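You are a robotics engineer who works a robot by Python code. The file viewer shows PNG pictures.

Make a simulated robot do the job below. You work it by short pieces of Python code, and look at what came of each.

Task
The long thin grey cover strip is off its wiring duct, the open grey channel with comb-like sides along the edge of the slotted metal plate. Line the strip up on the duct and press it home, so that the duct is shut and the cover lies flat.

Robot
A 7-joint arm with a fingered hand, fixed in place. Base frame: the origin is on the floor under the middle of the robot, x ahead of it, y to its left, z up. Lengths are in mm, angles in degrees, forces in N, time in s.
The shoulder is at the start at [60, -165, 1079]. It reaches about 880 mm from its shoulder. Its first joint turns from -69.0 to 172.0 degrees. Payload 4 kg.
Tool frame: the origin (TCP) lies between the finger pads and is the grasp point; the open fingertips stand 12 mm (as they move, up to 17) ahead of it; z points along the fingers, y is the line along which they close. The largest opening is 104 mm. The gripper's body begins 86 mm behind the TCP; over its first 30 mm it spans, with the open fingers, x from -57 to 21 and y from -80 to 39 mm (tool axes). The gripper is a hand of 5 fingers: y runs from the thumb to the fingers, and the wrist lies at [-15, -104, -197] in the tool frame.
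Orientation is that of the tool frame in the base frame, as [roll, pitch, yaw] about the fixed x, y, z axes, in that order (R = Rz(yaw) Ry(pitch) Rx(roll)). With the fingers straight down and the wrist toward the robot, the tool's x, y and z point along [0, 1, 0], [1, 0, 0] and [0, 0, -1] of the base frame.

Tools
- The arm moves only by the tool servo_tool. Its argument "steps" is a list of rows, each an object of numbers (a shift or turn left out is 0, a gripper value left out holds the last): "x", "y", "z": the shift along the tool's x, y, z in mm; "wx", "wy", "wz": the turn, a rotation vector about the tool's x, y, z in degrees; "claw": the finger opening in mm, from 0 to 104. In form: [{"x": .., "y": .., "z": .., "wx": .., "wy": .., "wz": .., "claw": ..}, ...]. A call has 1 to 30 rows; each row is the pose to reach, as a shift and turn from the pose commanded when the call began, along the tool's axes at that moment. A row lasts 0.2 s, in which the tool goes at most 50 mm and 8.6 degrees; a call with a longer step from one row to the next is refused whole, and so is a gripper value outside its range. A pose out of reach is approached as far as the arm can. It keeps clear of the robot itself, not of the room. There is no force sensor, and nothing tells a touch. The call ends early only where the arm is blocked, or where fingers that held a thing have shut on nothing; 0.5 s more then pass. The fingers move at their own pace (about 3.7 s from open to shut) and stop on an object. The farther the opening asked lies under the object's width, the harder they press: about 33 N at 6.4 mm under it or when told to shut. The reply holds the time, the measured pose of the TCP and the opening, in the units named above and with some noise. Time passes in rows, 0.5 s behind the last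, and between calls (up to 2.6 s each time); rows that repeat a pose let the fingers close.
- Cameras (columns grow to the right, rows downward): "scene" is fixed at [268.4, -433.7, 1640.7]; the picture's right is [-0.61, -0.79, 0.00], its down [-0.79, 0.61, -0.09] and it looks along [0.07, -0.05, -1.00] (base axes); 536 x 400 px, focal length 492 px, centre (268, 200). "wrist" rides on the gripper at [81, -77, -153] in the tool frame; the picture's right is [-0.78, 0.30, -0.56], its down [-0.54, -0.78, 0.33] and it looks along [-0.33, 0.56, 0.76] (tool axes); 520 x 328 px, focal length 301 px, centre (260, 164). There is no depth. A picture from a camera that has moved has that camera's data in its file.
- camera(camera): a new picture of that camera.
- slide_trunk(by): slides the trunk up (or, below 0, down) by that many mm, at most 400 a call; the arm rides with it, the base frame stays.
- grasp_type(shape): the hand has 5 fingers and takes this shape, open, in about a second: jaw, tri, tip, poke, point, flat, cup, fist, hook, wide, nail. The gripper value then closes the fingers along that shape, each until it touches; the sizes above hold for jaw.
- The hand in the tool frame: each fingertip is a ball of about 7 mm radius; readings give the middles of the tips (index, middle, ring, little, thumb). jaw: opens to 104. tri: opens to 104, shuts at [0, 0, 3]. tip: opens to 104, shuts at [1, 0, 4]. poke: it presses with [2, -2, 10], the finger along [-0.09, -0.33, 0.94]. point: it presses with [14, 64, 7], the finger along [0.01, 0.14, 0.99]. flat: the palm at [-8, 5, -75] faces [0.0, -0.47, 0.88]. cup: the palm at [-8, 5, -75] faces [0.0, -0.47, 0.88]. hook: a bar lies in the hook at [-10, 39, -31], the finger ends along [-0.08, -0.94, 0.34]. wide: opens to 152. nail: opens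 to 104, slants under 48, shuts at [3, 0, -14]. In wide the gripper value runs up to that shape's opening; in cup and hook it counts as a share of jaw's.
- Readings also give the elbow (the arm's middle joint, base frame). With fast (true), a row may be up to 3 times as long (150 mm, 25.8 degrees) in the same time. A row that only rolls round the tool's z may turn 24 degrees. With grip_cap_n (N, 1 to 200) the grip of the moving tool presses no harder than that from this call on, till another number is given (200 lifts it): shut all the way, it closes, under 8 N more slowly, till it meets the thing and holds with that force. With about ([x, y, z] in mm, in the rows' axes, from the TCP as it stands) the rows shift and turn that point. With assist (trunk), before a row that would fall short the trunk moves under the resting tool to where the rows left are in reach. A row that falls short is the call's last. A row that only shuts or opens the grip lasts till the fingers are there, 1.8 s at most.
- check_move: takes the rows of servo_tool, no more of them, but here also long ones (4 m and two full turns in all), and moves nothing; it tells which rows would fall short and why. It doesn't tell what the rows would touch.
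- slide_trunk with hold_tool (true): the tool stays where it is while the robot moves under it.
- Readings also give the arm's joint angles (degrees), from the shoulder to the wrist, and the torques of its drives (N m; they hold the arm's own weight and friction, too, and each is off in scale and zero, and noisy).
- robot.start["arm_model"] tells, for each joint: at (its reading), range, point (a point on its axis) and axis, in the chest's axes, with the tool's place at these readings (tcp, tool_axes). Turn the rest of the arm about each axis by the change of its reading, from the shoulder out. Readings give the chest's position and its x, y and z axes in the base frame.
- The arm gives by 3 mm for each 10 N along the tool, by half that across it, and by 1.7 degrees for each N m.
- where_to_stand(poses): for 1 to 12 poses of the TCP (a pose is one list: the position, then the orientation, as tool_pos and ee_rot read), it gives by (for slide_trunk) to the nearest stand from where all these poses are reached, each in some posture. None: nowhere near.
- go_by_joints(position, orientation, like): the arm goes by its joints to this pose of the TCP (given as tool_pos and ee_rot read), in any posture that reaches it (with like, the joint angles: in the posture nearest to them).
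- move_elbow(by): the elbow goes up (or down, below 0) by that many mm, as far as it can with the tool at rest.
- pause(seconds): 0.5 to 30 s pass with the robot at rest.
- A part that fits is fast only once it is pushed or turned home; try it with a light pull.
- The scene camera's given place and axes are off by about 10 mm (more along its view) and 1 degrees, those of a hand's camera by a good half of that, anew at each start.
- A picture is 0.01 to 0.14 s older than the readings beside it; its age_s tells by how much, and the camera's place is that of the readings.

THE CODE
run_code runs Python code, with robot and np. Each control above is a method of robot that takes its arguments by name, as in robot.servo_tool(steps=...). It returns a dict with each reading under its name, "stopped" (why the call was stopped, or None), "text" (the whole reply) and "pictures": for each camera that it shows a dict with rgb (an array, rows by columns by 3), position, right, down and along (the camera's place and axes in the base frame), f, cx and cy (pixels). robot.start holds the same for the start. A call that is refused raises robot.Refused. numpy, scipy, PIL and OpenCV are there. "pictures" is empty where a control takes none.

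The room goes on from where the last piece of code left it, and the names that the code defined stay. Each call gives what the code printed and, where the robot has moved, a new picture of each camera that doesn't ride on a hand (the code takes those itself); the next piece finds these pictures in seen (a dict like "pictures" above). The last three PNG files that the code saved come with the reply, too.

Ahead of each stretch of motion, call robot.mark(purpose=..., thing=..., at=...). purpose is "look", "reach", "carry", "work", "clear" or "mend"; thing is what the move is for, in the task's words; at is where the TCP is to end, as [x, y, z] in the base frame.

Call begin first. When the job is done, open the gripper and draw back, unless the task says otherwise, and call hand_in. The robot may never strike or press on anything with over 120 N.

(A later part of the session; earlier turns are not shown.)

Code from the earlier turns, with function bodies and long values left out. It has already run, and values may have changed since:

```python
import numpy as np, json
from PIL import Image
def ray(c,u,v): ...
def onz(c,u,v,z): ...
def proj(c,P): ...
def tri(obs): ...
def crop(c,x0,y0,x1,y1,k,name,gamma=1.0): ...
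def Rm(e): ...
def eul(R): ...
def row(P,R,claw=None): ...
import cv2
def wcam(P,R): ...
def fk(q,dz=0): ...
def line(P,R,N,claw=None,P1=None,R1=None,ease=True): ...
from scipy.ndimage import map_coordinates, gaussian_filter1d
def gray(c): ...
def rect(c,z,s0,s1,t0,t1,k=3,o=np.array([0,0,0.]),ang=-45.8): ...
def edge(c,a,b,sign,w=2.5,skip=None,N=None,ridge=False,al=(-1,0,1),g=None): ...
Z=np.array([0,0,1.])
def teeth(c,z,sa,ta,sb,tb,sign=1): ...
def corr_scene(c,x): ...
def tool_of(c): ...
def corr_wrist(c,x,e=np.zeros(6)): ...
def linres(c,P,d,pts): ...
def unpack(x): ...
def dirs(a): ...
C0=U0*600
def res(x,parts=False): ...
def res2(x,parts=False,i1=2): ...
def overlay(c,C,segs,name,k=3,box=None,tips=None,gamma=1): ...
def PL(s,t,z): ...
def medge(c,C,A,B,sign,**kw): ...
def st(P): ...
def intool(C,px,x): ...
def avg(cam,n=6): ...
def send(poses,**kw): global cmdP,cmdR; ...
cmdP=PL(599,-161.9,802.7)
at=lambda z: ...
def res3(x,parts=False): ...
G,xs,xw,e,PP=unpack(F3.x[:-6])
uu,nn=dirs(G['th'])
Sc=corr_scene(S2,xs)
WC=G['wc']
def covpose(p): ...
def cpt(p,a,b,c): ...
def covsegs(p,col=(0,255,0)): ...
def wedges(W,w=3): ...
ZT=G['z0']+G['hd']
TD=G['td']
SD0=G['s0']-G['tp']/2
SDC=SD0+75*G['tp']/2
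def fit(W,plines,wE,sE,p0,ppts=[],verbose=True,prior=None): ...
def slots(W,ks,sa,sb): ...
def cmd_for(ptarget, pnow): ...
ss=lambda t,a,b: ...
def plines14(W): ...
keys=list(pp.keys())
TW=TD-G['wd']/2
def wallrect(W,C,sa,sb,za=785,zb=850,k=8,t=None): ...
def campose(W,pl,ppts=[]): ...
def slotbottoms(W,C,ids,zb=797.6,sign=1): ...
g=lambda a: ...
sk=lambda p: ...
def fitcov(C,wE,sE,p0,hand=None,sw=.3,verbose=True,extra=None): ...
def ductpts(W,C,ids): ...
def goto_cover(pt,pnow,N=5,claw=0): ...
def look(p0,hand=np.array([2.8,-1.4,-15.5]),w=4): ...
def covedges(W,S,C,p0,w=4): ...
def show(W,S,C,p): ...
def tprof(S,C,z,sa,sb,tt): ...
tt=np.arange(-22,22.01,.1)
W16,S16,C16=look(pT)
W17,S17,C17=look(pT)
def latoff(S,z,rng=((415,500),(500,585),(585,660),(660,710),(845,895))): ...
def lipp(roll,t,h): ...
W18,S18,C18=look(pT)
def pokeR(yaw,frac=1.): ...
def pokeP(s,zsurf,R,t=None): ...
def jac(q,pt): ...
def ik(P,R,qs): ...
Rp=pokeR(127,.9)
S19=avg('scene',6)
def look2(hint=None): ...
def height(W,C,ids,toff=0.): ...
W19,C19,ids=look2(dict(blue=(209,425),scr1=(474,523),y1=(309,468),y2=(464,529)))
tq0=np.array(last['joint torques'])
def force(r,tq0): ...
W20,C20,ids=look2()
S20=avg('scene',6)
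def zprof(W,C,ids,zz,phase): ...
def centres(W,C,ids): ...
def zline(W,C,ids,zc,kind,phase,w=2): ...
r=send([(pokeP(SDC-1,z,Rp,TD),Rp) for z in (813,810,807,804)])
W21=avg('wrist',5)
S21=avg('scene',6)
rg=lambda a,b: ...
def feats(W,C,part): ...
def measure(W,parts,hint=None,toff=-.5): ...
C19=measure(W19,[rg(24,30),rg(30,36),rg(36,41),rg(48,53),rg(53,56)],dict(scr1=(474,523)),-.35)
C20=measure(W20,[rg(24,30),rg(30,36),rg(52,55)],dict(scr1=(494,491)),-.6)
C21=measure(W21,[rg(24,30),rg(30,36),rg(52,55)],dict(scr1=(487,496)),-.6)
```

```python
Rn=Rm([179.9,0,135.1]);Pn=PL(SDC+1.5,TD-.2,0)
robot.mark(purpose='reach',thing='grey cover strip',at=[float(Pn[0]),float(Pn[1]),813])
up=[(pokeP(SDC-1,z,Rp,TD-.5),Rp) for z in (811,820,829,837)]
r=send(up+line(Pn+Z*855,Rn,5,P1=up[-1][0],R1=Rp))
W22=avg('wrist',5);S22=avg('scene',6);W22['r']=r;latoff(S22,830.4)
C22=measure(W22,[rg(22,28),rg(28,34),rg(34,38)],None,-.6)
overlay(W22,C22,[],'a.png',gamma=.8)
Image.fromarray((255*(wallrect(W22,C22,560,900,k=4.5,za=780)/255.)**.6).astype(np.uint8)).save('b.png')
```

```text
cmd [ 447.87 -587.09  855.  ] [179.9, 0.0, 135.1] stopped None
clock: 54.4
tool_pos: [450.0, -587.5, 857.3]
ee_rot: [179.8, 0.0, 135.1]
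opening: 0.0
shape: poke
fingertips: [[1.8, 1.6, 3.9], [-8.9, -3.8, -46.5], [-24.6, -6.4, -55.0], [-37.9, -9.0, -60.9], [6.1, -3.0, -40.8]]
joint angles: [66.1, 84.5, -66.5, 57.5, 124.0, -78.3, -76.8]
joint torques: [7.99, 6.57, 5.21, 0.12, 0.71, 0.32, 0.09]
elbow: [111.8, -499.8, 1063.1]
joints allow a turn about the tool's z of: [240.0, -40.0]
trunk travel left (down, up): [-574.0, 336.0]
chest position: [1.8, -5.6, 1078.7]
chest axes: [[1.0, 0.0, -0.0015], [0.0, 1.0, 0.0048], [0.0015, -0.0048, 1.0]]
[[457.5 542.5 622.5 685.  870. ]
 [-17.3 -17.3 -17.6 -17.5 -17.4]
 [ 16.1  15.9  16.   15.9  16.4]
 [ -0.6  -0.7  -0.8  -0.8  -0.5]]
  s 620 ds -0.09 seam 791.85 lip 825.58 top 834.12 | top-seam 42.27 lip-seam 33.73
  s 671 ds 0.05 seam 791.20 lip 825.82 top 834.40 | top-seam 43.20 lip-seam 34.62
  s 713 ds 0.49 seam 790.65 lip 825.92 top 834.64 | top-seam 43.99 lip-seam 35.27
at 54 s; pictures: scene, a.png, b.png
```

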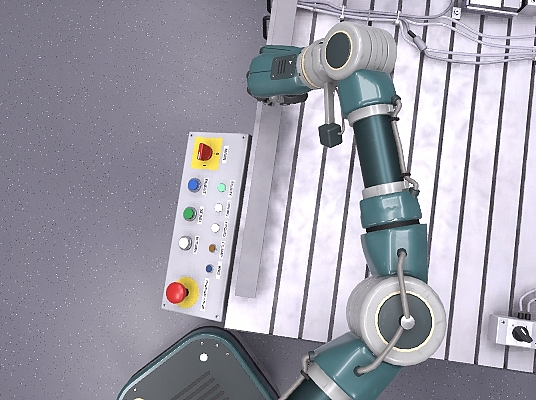

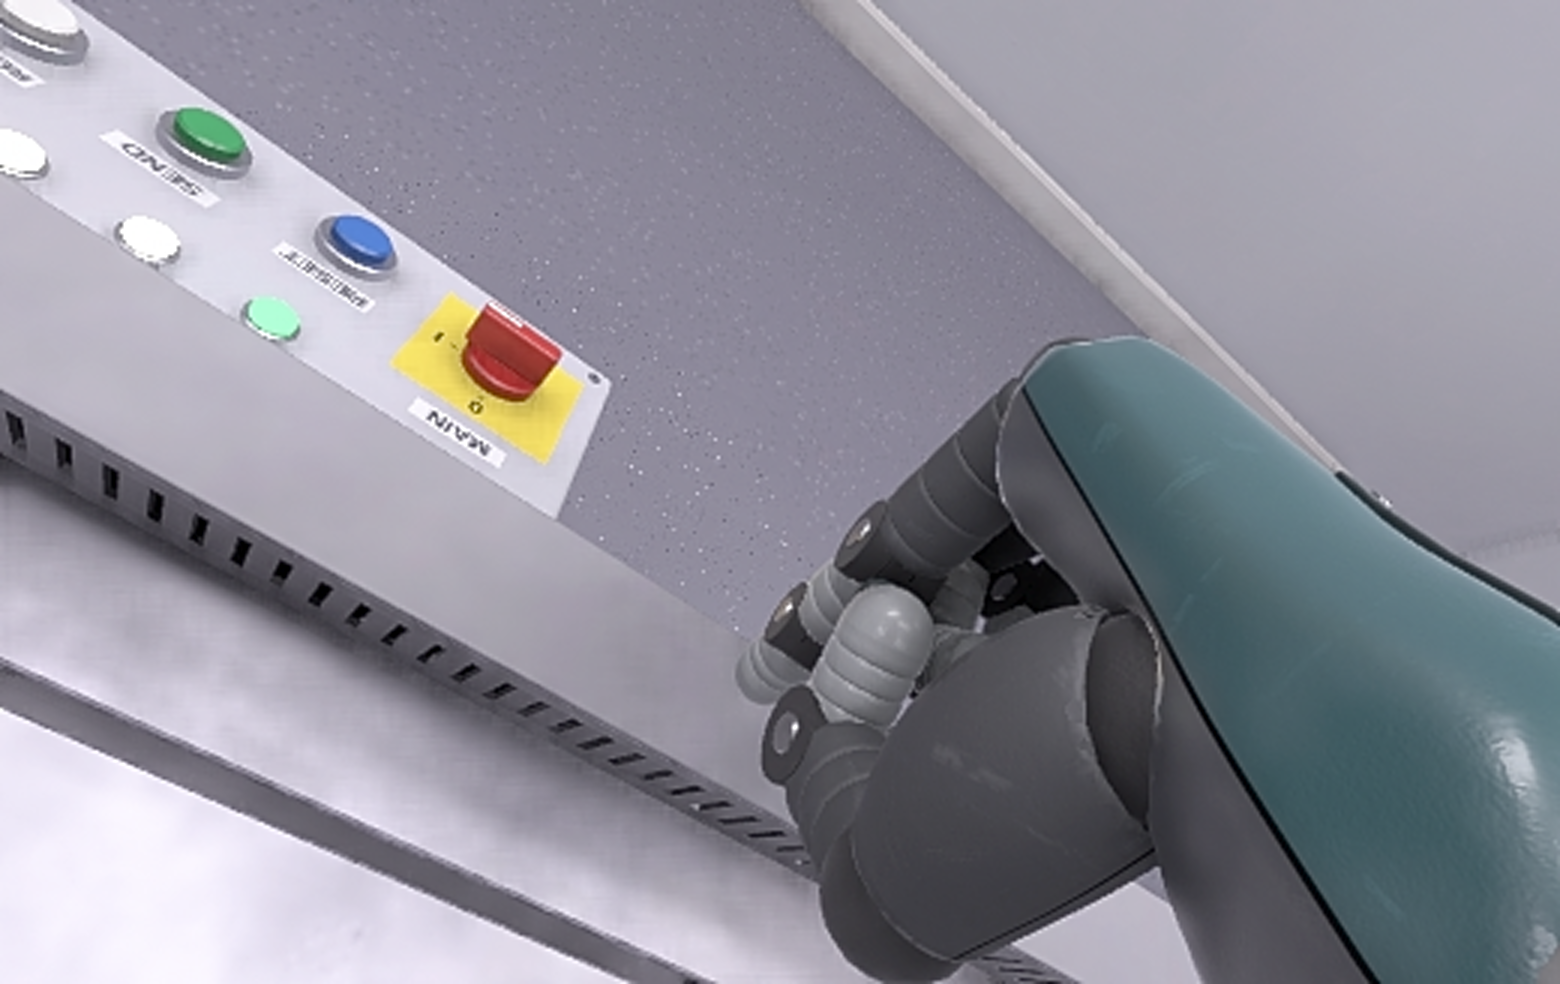

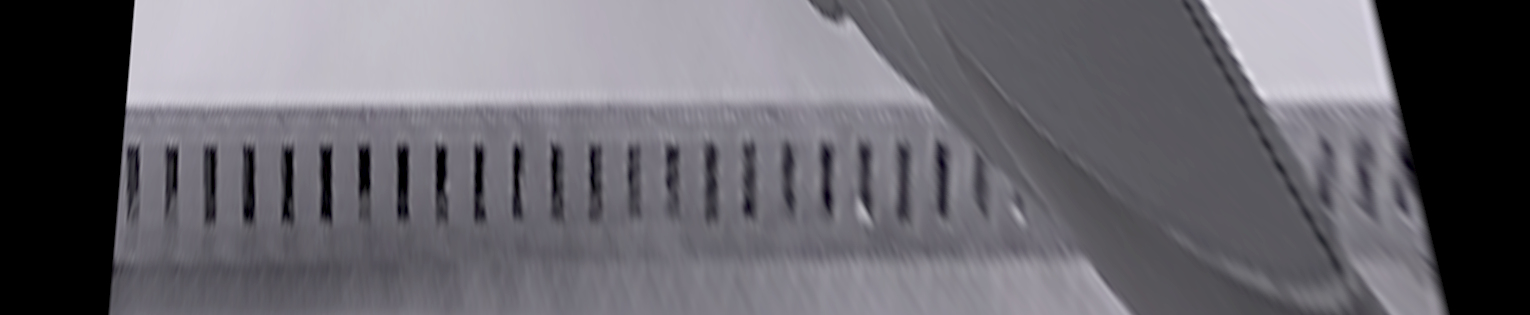

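```python
def camfit(W,ids,hint):
    pts=[(PP[keys.index(k)],np.array(q)/3) for k,q in hint.items()];C=corr_wrist(W,xw)
    sv=[s for s in range(360,1000,5) if (lambda q:6<q[0]<235 and 5<q[1]<320)(proj(C,PL(s,G['t1']-3.8,G['z0'])))]
    pl=slots(W,(1,),(sv[0],),(sv[-1],));C=campose(W,pl,pts)
    for it in range(3):
        sb=zline(W,C,ids,798.8,'down',0,w=1.5 if it else 3)
        cs=[(PL(SD0+i*G['tp'],TW,808.5),proj(C,PL(SD0+i*G['tp']+d,TW,808.5+np.mean(sb,0)[2]-798.8))) for i,d in centres(W,C,ids)]
        C=campose(W,pl+[((TW,798.8),[proj(C,p) for p in sb])]*3,pts+cs)
    print(' slot bottoms',[round(p[2],2) for p in zline(W,C,ids,798.8,'down',0,w=1.5)])
    return C
def edges2(W,C,sa,sb,sa2=None,sb2=None):
    cam=st(C['position']);out=[]
    for t,a,b in ((TD-WC/2,sa,sb),(TD+WC/2,sa2 or sa,sb2 or sb)):
        v=medge(W,C,PL(a,t,831),PL(b,t,831),-1,w=4);zs=[]
        for q in v[:2]: p,d=ray(C,*q);zs.append(st(p+d*(t-st(p)[1])/(d@nn))[2])
        k=(cam[2]-831)/(t-cam[1]);print('  z at toff 0',np.round(zs,2),'slope',round(k,2),'res',round(v[2],2));out.append((np.mean(zs),k))
    (z1,k1),(z2,k2)=out;to=(z1-z2)/(k1-k2);print('  level cover: toff',round(to,2),'top',round(z1-k1*to,2))
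C22=camfit(W22,rg(21,35),dict(green=(210,131),blue=(363,238),scr1=(595,378),y1=(448,293),y2=(584,385),y3=(546,465),y4=(390,363),ready=(272,317)))
print('now');edges2(W22,C22,600,720,660,715)
print('39 N');edges2(W21,C21,610,720,605,660)
print('20 N');edges2(W20,C20,610,720,605,660)
print('before');edges2(W19,C19,615,740,610,690)
print('held');edges2(W18,C18,600,715,590,680)
print('on teeth, pressed');edges2(W16,C16,600,715,590,680)
```

```text
slot bottoms [np.float64(798.7), np.float64(798.8)]
now
  z at toff 0 [829.89 830.11] slope 3.08 res 0.04
  z at toff 0 [829.16 834.97] slope 1.95 res 0.51
  level cover: toff -1.83 top 835.64
39 N
  z at toff 0 [829.72 829.84] slope 1.36 res 0.03
  z at toff 0 [830.02 829.98] slope 1.01 res 1.22
  level cover: toff -0.64 top 830.65
20 N
  z at toff 0 [829.55 829.73] slope 1.42 res 0.03
  z at toff 0 [830.28 830.05] slope 1.05 res 1.71
  level cover: toff -1.44 top 831.68
before
  z at toff 0 [831.41 831.75] slope 1.75 res 0.03
  z at toff 0 [831.75 831.43] slope 1.28 res 0.3
  level cover: toff -0.02 top 831.62
held
  z at toff 0 [832.51 832.88] slope 2.42 res 0.05
  z at toff 0 [831.89 832.03] slope 1.53 res 0.05
  level cover: toff 0.84 top 830.68
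on teeth, pressed
  z at toff 0 [830.58 829.1 ] slope 2.62 res 3.5
  z at toff 0 [830.33 829.18] slope 1.62 res 1.58
  level cover: toff 0.09 top 829.61
at 54 s; pictures: none, as the robot has not moved
```

```python
def faredge(W,C,a,b,skip=None):
    v=edge(W,np.array(a)/3,np.array(b)/3,-1,w=2,skip=skip);t=TD+WC/2;o=[]
    for q in v[:2]: p,d=ray(C,*q);o.append(st(p+d*(t-st(p)[1])/(d@nn))[[0,2]])
    print(np.round(o,2).tolist(),round(v[2],2))
print('now');faredge(W22,C22,(60,200),(550,515),lambda p:35<p[0]<64 or 78<p[0]<103)
print('39N');faredge(W21,C21,(70,321),(355,443),lambda p:60<p[0]<86)
print('20N');faredge(W20,C20,(90,332),(320,432),lambda p:58<p[0]<92)
print('before');faredge(W19,C19,(10,401),(480,581),lambda p:92<p[0]<155)
print('held');faredge(W18,C18,(10,102),(400,334));print('on teeth');faredge(W16,C16,(10,80),(400,318));faredge(W17,C17,(10,88),(400,323))
for W,C,a,b in ((W16,C16,(5,324),(700,688)),):
    v=edge(W,np.array(a)/3,np.array(b)/3,-1,w=2);t=TD-WC/2
    for q in v[:2]: p,d=ray(C,*q);print(st(p+d*(t-st(p)[1])/(d@nn)),v[2])
# scene cross profiles
img=np.full((700,1400,3),255,np.uint8)
for S,z,col in ((S18,832,(0,160,0)),(S19,832,(0,0,255)),(S21,830,(255,0,0)),(S22,830,(0,0,0))):
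    for j,(sa,sb) in enumerate(((420,560),(560,680))):
        sv,I=tprof(S,Sc,z,sa,sb,TD+tt);cv2.polylines(img,[np.stack([700+tt*30,350*(j+1)-(I.mean(0)-130)*3],1).astype(np.int32)],False,col,1,cv2.LINE_AA)
for t in (-16.8,16.8): cv2.line(img,(int(700+t*30),0),(int(700+t*30),700),(150,150,150),1)
Image.fromarray(img).save('a.png')
```

```text
now
[[574.76, 830.37], [678.64, 829.89]] 0.07
39N
[[592.01, 830.01], [639.3, 829.99]] 0.05
20N
[[594.49, 830.2], [632.98, 830.2]] 0.06
before
[[586.94, 831.58], [674.35, 831.65]] 0.12
held
[[575.52, 831.86], [636.99, 831.96]] 0.06
on teeth
[[575.4, 836.78], [635.56, 836.42]] 0.05
[[573.71, 834.97], [635.2, 834.82]] 0.05
[ 598.51 -106.94  838.56] 0.06643035835465572
[ 707.89 -106.94  837.56] 0.06643035835465572
at 54 s; pictures: a.png
```

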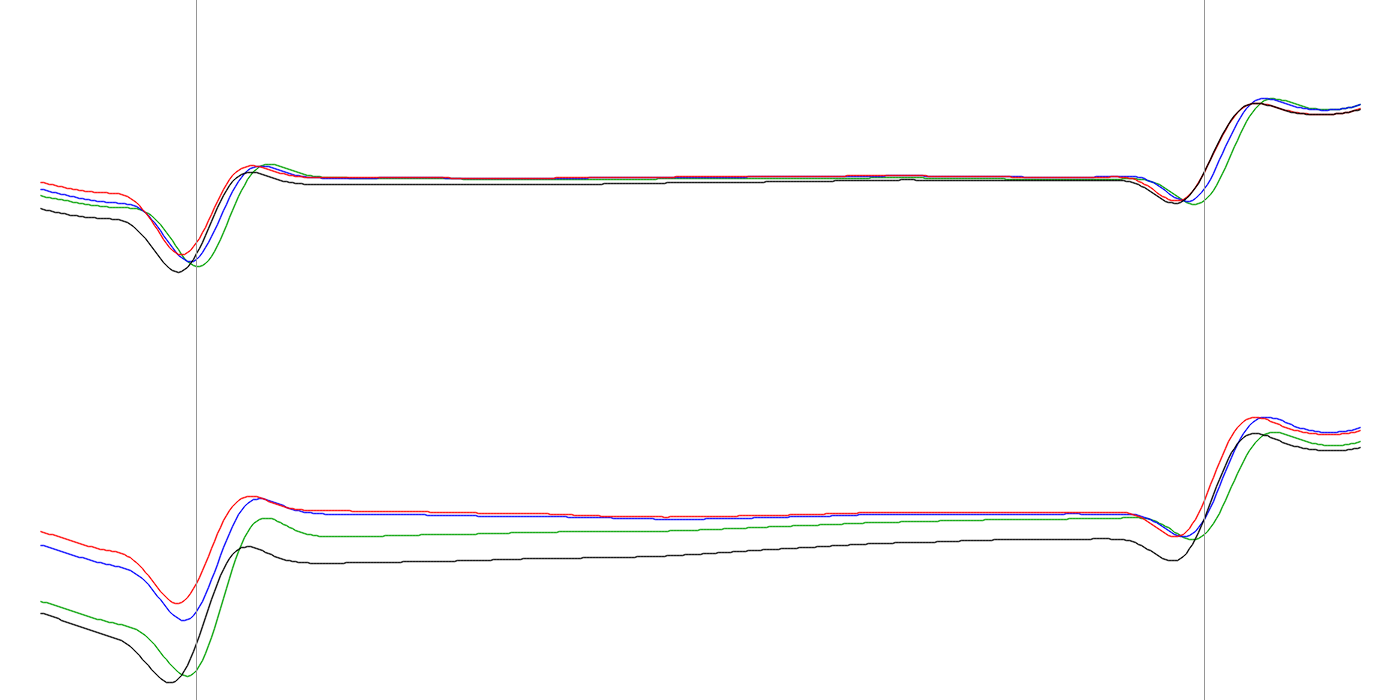

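```python
r=last=robot.grasp_type(shape='nail');print(r['opening'],r['fingertips'])
Pn=PL(SDC+1.5,TD-.6,0)
zs=[853.5,851,848,844.5,841,837,833,829,825,821,817,814,812.5]
r=send([(Pn+Z*z,Rn,45) for z in zs]+[(Pn+Z*812.5,Rn,0)],grip_cap_n=5)
W23=avg('wrist',5);W23['r']=r;tq1=np.array(r['joint torques'])
overlay(W23,corr_wrist(W23,xw),[],'a.png',tips=[r['fingertips'][0],r['fingertips'][4]],gamma=.8)
```

```text
94.2 [[0.1, 56.9, 3.6], [-8.9, -3.8, -46.5], [-24.6, -6.4, -55.0], [-36.7, -9.4, -62.3], [-0.1, -57.2, 3.2]]
cmd [ 447.59 -587.37  812.5 ] [179.9, 0.0, 135.1] stopped None
clock: 59.8
tool_pos: [449.5, -586.7, 813.5]
ee_rot: [179.8, 0.0, 135.1]
opening: 29.2
shape: nail
fingertips: [[2.0, 21.5, -14.0], [-9.7, -3.3, -51.7], [-25.0, -7.7, -58.9], [-36.1, -7.7, -66.3], [2.9, -24.5, -15.7]]
joint angles: [60.6, 83.5, -68.1, 56.2, 128.2, -73.4, -81.2]
joint torques: [7.67, 9.27, 4.85, -0.18, 0.59, -0.13, 0.06]
elbow: [114.5, -501.2, 1056.5]
joints allow a turn about the tool's z of: [240.0, -40.0]
trunk travel left (down, up): [-574.0, 336.0]
chest position: [2.0, -5.5, 1078.7]
chest axes: [[1.0, 0.0002, -0.0017], [-0.0002, 1.0, 0.0048], [0.0017, -0.0048, 1.0]]
at 60 s; pictures: scene, a.png
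```

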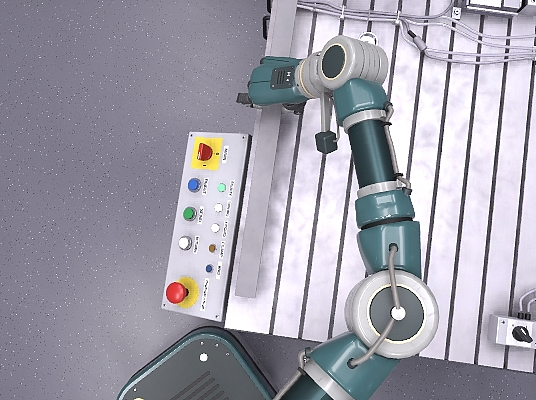

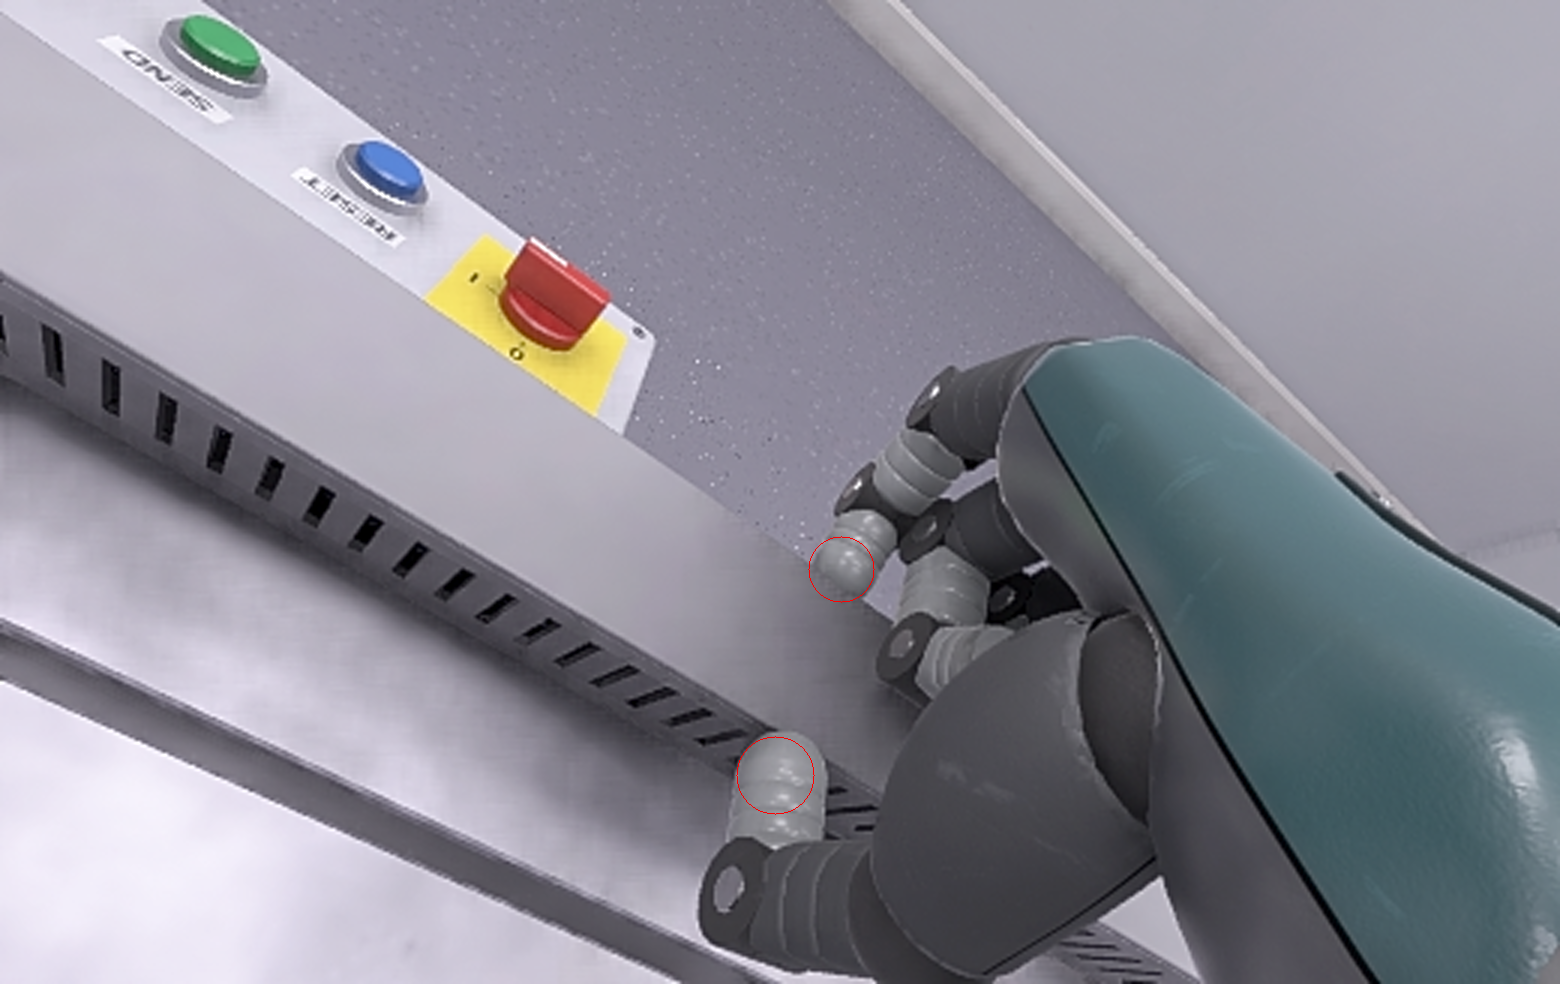

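```python
robot.mark(purpose='work',thing='grey cover strip',at=[float(Pn[0]),float(Pn[1]),817.5])
r=send([(Pn+Z*z,Rn,0) for z in (814,816,817.5)]);force(r,tq1)
W24=avg('wrist',5);W24['r']=r
h=dict(green=(222,43),blue=(391,167),scr1=(639,332),y1=(485,236),y2=(628,338))
C23=camfit(W23,rg(23,37),h)
def track(Wa,Wb,h):
    up=lambda g,c,n:cv2.resize(cv2.getRectSubPix(g.astype(np.float32),(n,n),(float(c[0]-.5),float(c[1]-.5))),None,fx=5,fy=5,interpolation=cv2.INTER_CUBIC);o={}
    for k,q in h.items():
        q=np.array(q)/3;_,mx,_,loc=cv2.minMaxLoc(cv2.matchTemplate(up(gray(Wb),q,23),up(gray(Wa),q,11),cv2.TM_CCOEFF_NORMED));o[k]=(q+(np.array(loc)-30)/5)*3
    return o
C24=camfit(W24,rg(23,37),track(W23,W24,h))
for W,C in ((W23,C23),(W24,C24)): print(st(C['P']));edges2(W,C,605,715,585,640)
overlay(W24,C24,[],'a.png',gamma=.8)
Image.fromarray((255*(np.vstack([wallrect(W,C,590,760) for W,C in ((W23,C23),(W24,C24))])/255.)**.6).astype(np.uint8)).save('b.png')
```

```text
cmd [ 447.59 -587.37  817.5 ] [179.9, 0.0, 135.1] stopped None
clock: 60.6
tool_pos: [448.2, -588.9, 814.2]
ee_rot: [-180.0, -0.1, 135.1]
opening: 28.4
shape: nail
fingertips: [[2.2, 20.7, -12.6], [-9.4, -3.0, -56.6], [-25.9, -6.1, -63.2], [-37.5, -6.2, -69.5], [1.5, -23.1, -14.4]]
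joint angles: [60.8, 83.7, -67.9, 56.6, 128.0, -73.6, -80.9]
joint torques: [10.19, 10.89, 6.7, -0.44, 0.91, -0.25, 0.09]
elbow: [111.3, -500.4, 1059.5]
joints allow a turn about the tool's z of: [240.0, -40.0]
trunk travel left (down, up): [-574.0, 336.0]
chest position: [2.3, -5.7, 1079.7]
chest axes: [[1.0, 0.0001, -0.0023], [-0.0001, 1.0, 0.0054], [0.0023, -0.0054, 1.0]]
force (s,t,z) [ 0.03 -0.72  6.21] tip [731.04 -70.69 826.8 ]
 slot bottoms [np.float64(798.8), np.float64(798.85)]
 slot bottoms [np.float64(798.75), np.float64(798.9)]
[731.83 -89.23 812.81]
  z at toff 0 [829.74 830.11] slope 2.35 res 0.06
  z at toff 0 [829.9  829.95] slope 1.48 res 0.04
  level cover: toff 0.0 top 829.92
[731.55 -89.84 814.34]
  z at toff 0 [829.93 830.22] slope 2.36 res 0.04
  z at toff 0 [830.01 830.06] slope 1.5 res 0.04
  level cover: toff 0.05 top 829.97
at 61 s; pictures: scene, a.png, b.png
```

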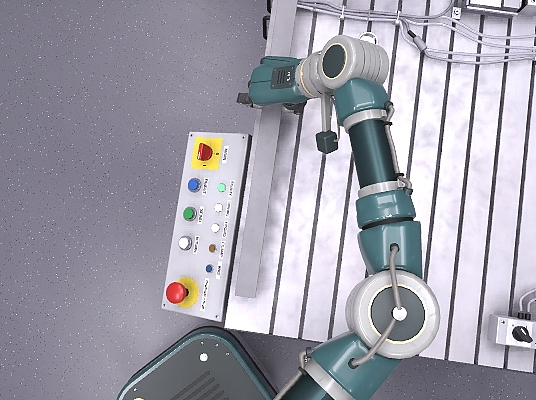

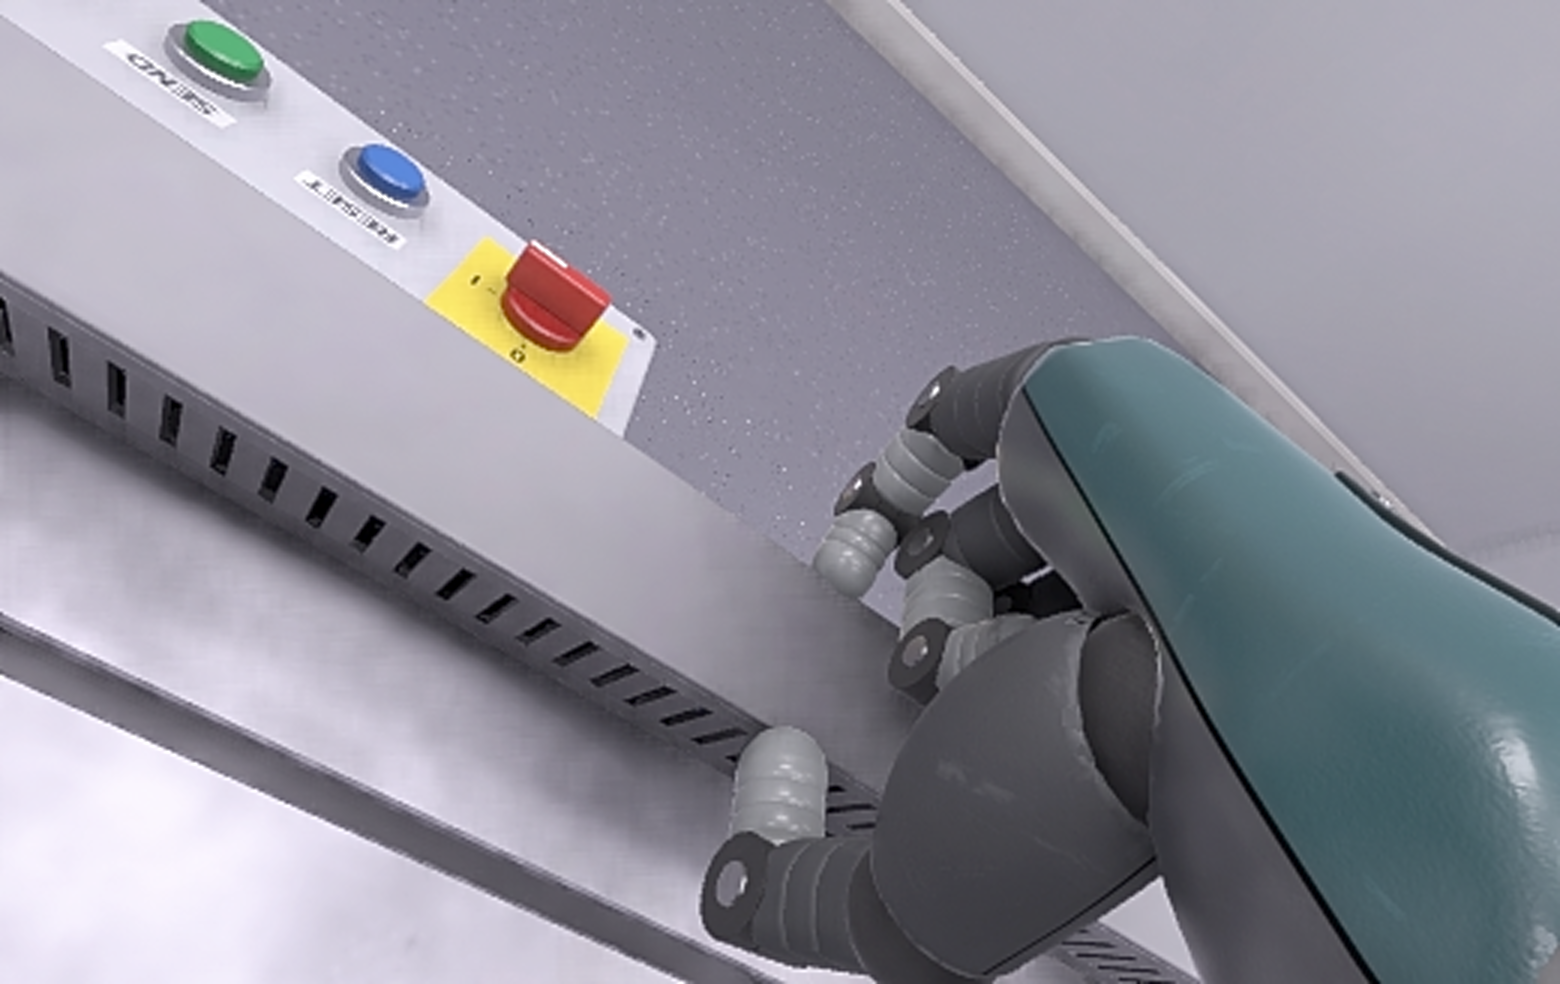

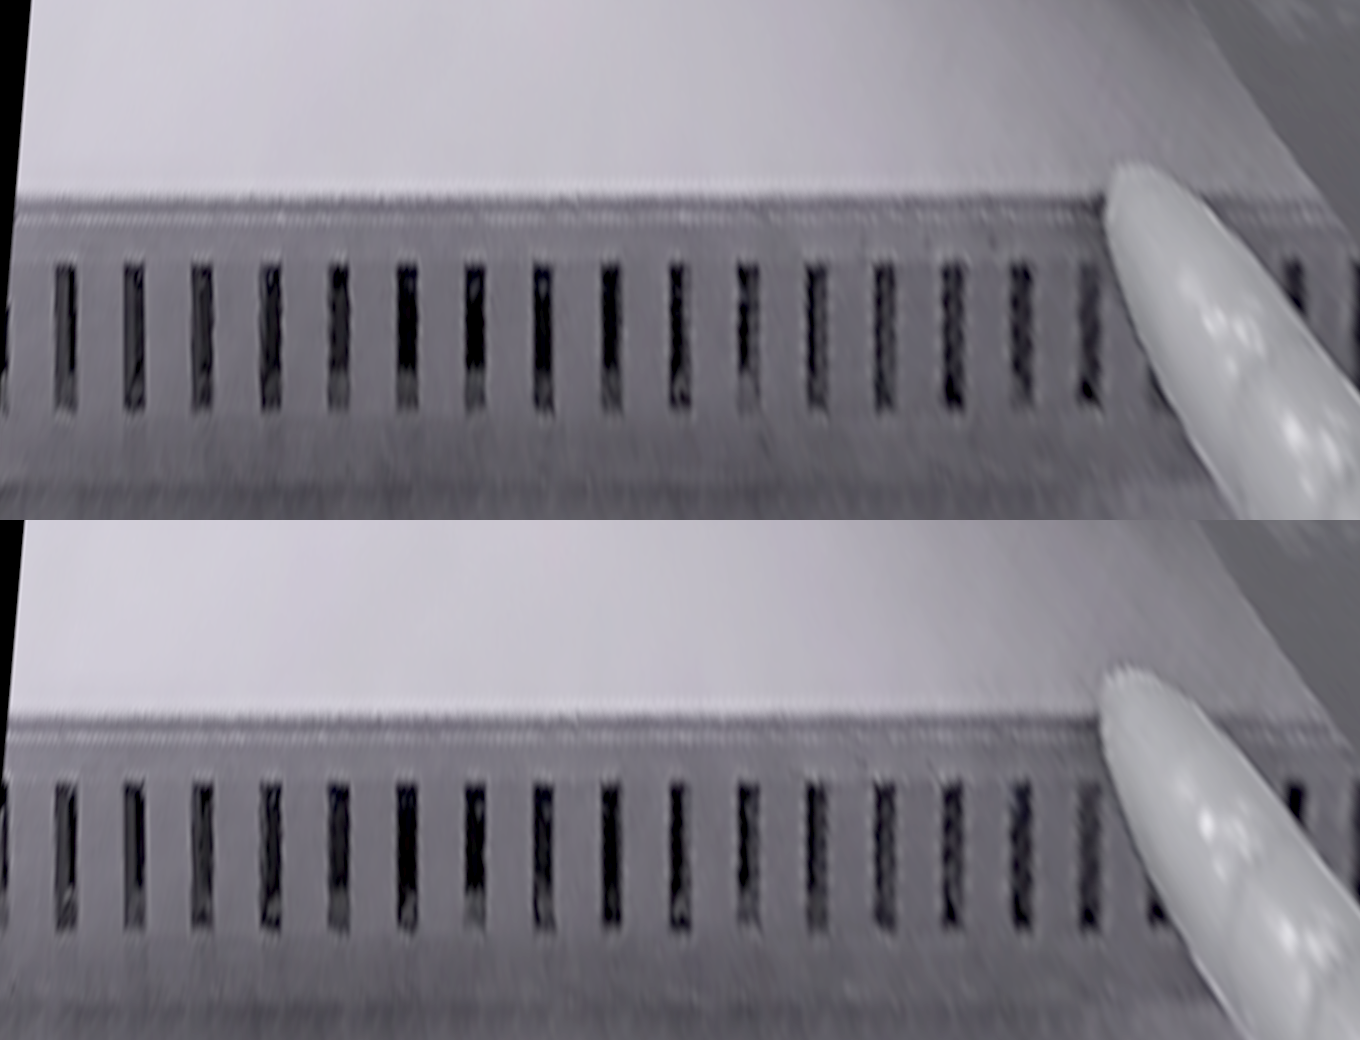

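```python
Pe=np.array([365,-565,980.])
robot.mark(purpose='clear',thing='grey cover strip',at=Pe.tolist())
poses=[(cmdP.copy(),Rn,50)];P1=cmdP.copy();N=11
for i in range(1,N+1):
    t=i/N;P=P1+(Pe-P1)*ss(t,.22,1);P[2]=P1[2]+(Pe[2]-P1[2])*ss(t,0,1);poses.append((P,Rn,50 if i<3 else 104))
r=send(poses)
W25=avg('wrist',4);S25=avg('scene',6);latoff(S25,830)
crop(W25,0,0,520,328,3,'a.png');crop(S25,0,0,536,400,3,'b.png')
v=edge(S25,proj(Sc,PL(SD0,TD+14,830)),proj(Sc,PL(SD0,TD-14,830)),1,w=2);print('near end',st(onz(Sc,*v[0],830))[0]-SD0,st(onz(Sc,*v[1],830))[0]-SD0)
```

```text
cmd [ 365. -565.  980.] [179.9, 0.0, 135.1] stopped None
clock: 64.4
tool_pos: [365.8, -565.7, 981.7]
ee_rot: [179.9, 0.0, 134.9]
opening: 101.4
shape: nail
fingertips: [[-0.1, 56.0, 2.9], [-9.8, -3.6, -48.2], [-25.4, -7.0, -54.9], [-35.6, -8.5, -62.2], [-0.4, -58.6, 2.0]]
joint angles: [69.3, 100.0, -56.2, 75.5, 124.0, -88.5, -64.8]
joint torques: [4.3, 5.66, 5.81, -0.56, 0.74, 0.37, 0.01]
elbow: [23.6, -504.0, 1105.2]
joints allow a turn about the tool's z of: [150.0, -30.0]
trunk travel left (down, up): [-574.0, 336.0]
chest position: [0.1, -5.1, 1078.6]
chest axes: [[1.0, 0.0, -0.0008], [0.0, 1.0, 0.0048], [0.0008, -0.0048, 1.0]]
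[[457.5  542.5  622.5  685.   870.  ]
 [-17.3  -17.6  -17.5  -17.1  -17.4 ]
 [ 16.1   15.9   16.    15.8   16.4 ]
 [ -0.6   -0.85  -0.75  -0.65  -0.5 ]]
near end -2.1532178400548787 -2.1520800879704893
at 64 s; pictures: scene, a.png, b.png
```

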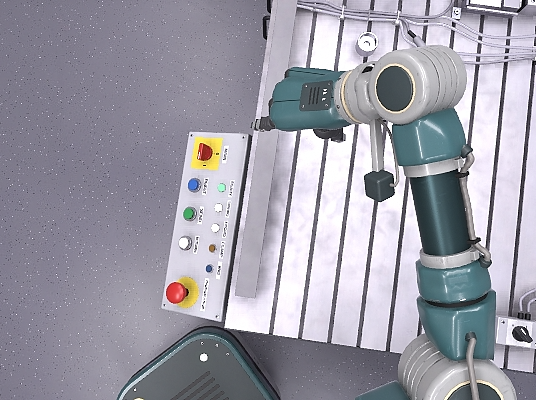

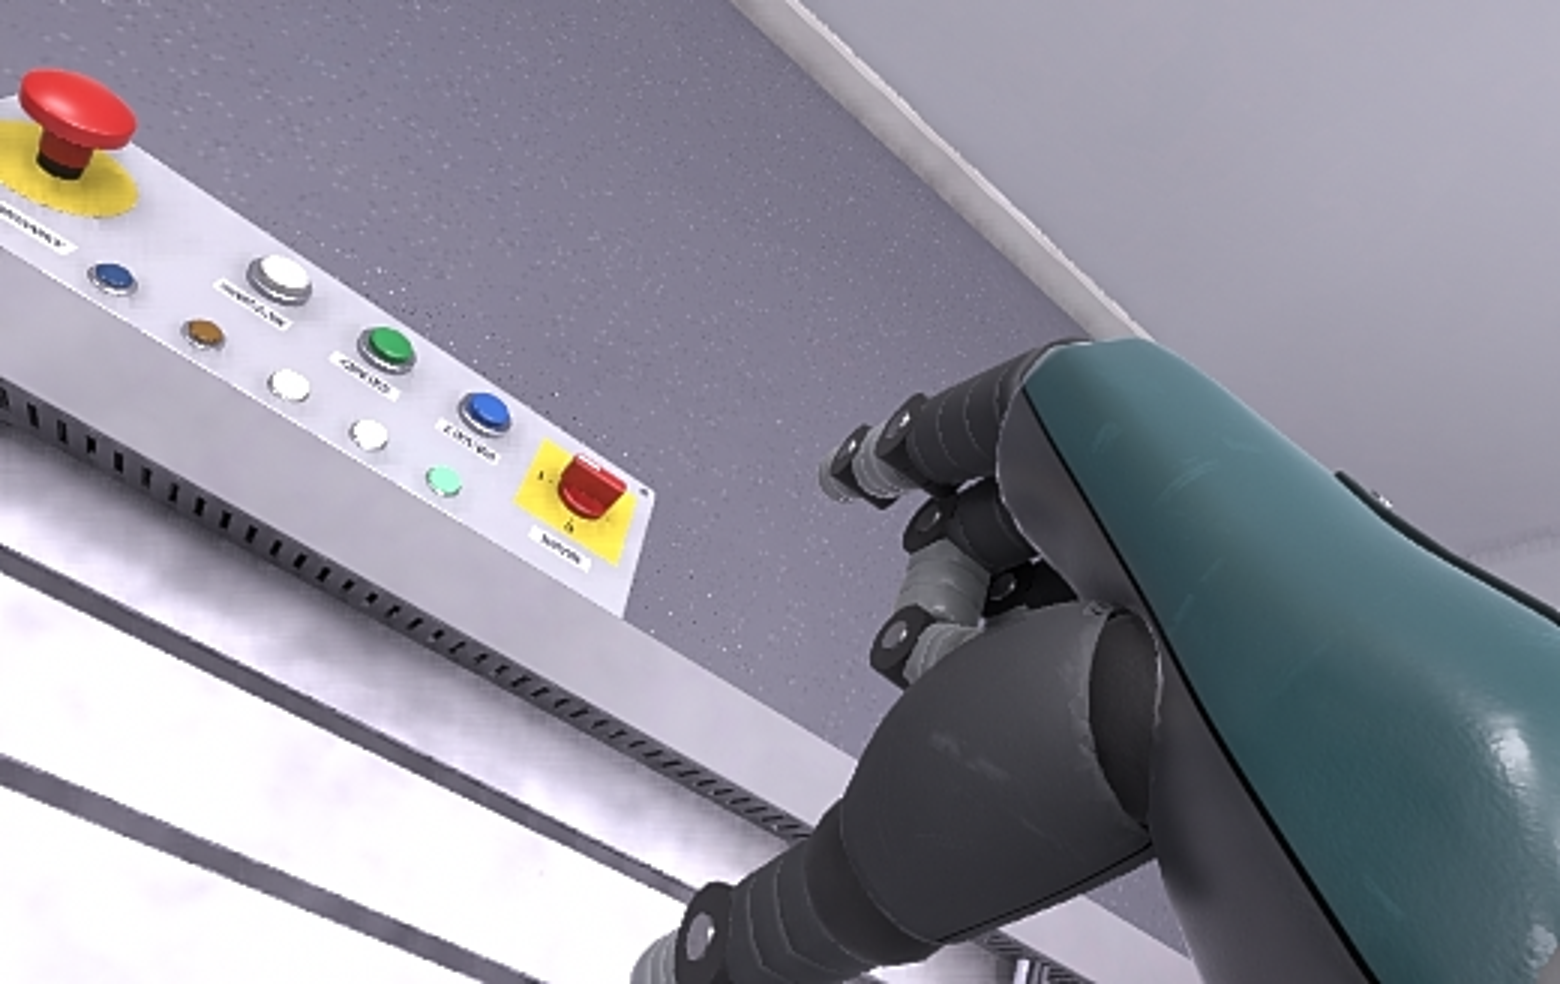

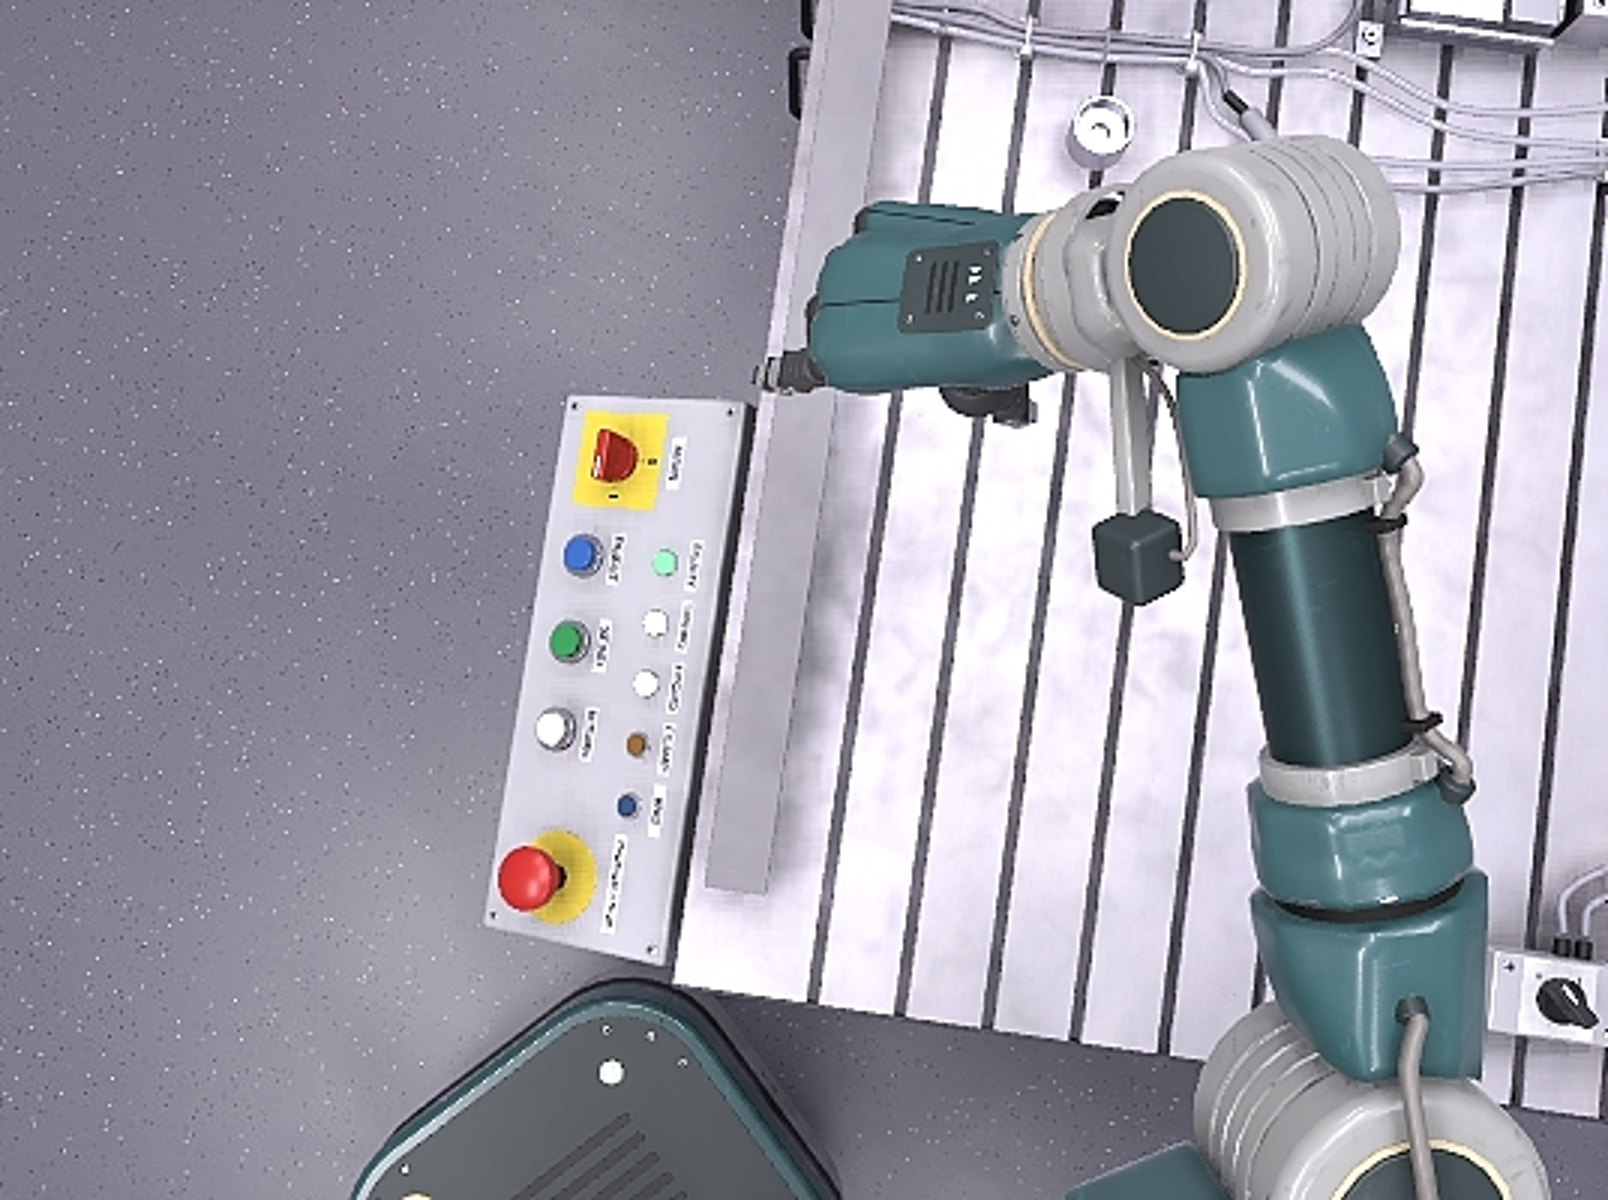

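Request:
hand_in()

```text
Handed in.
```

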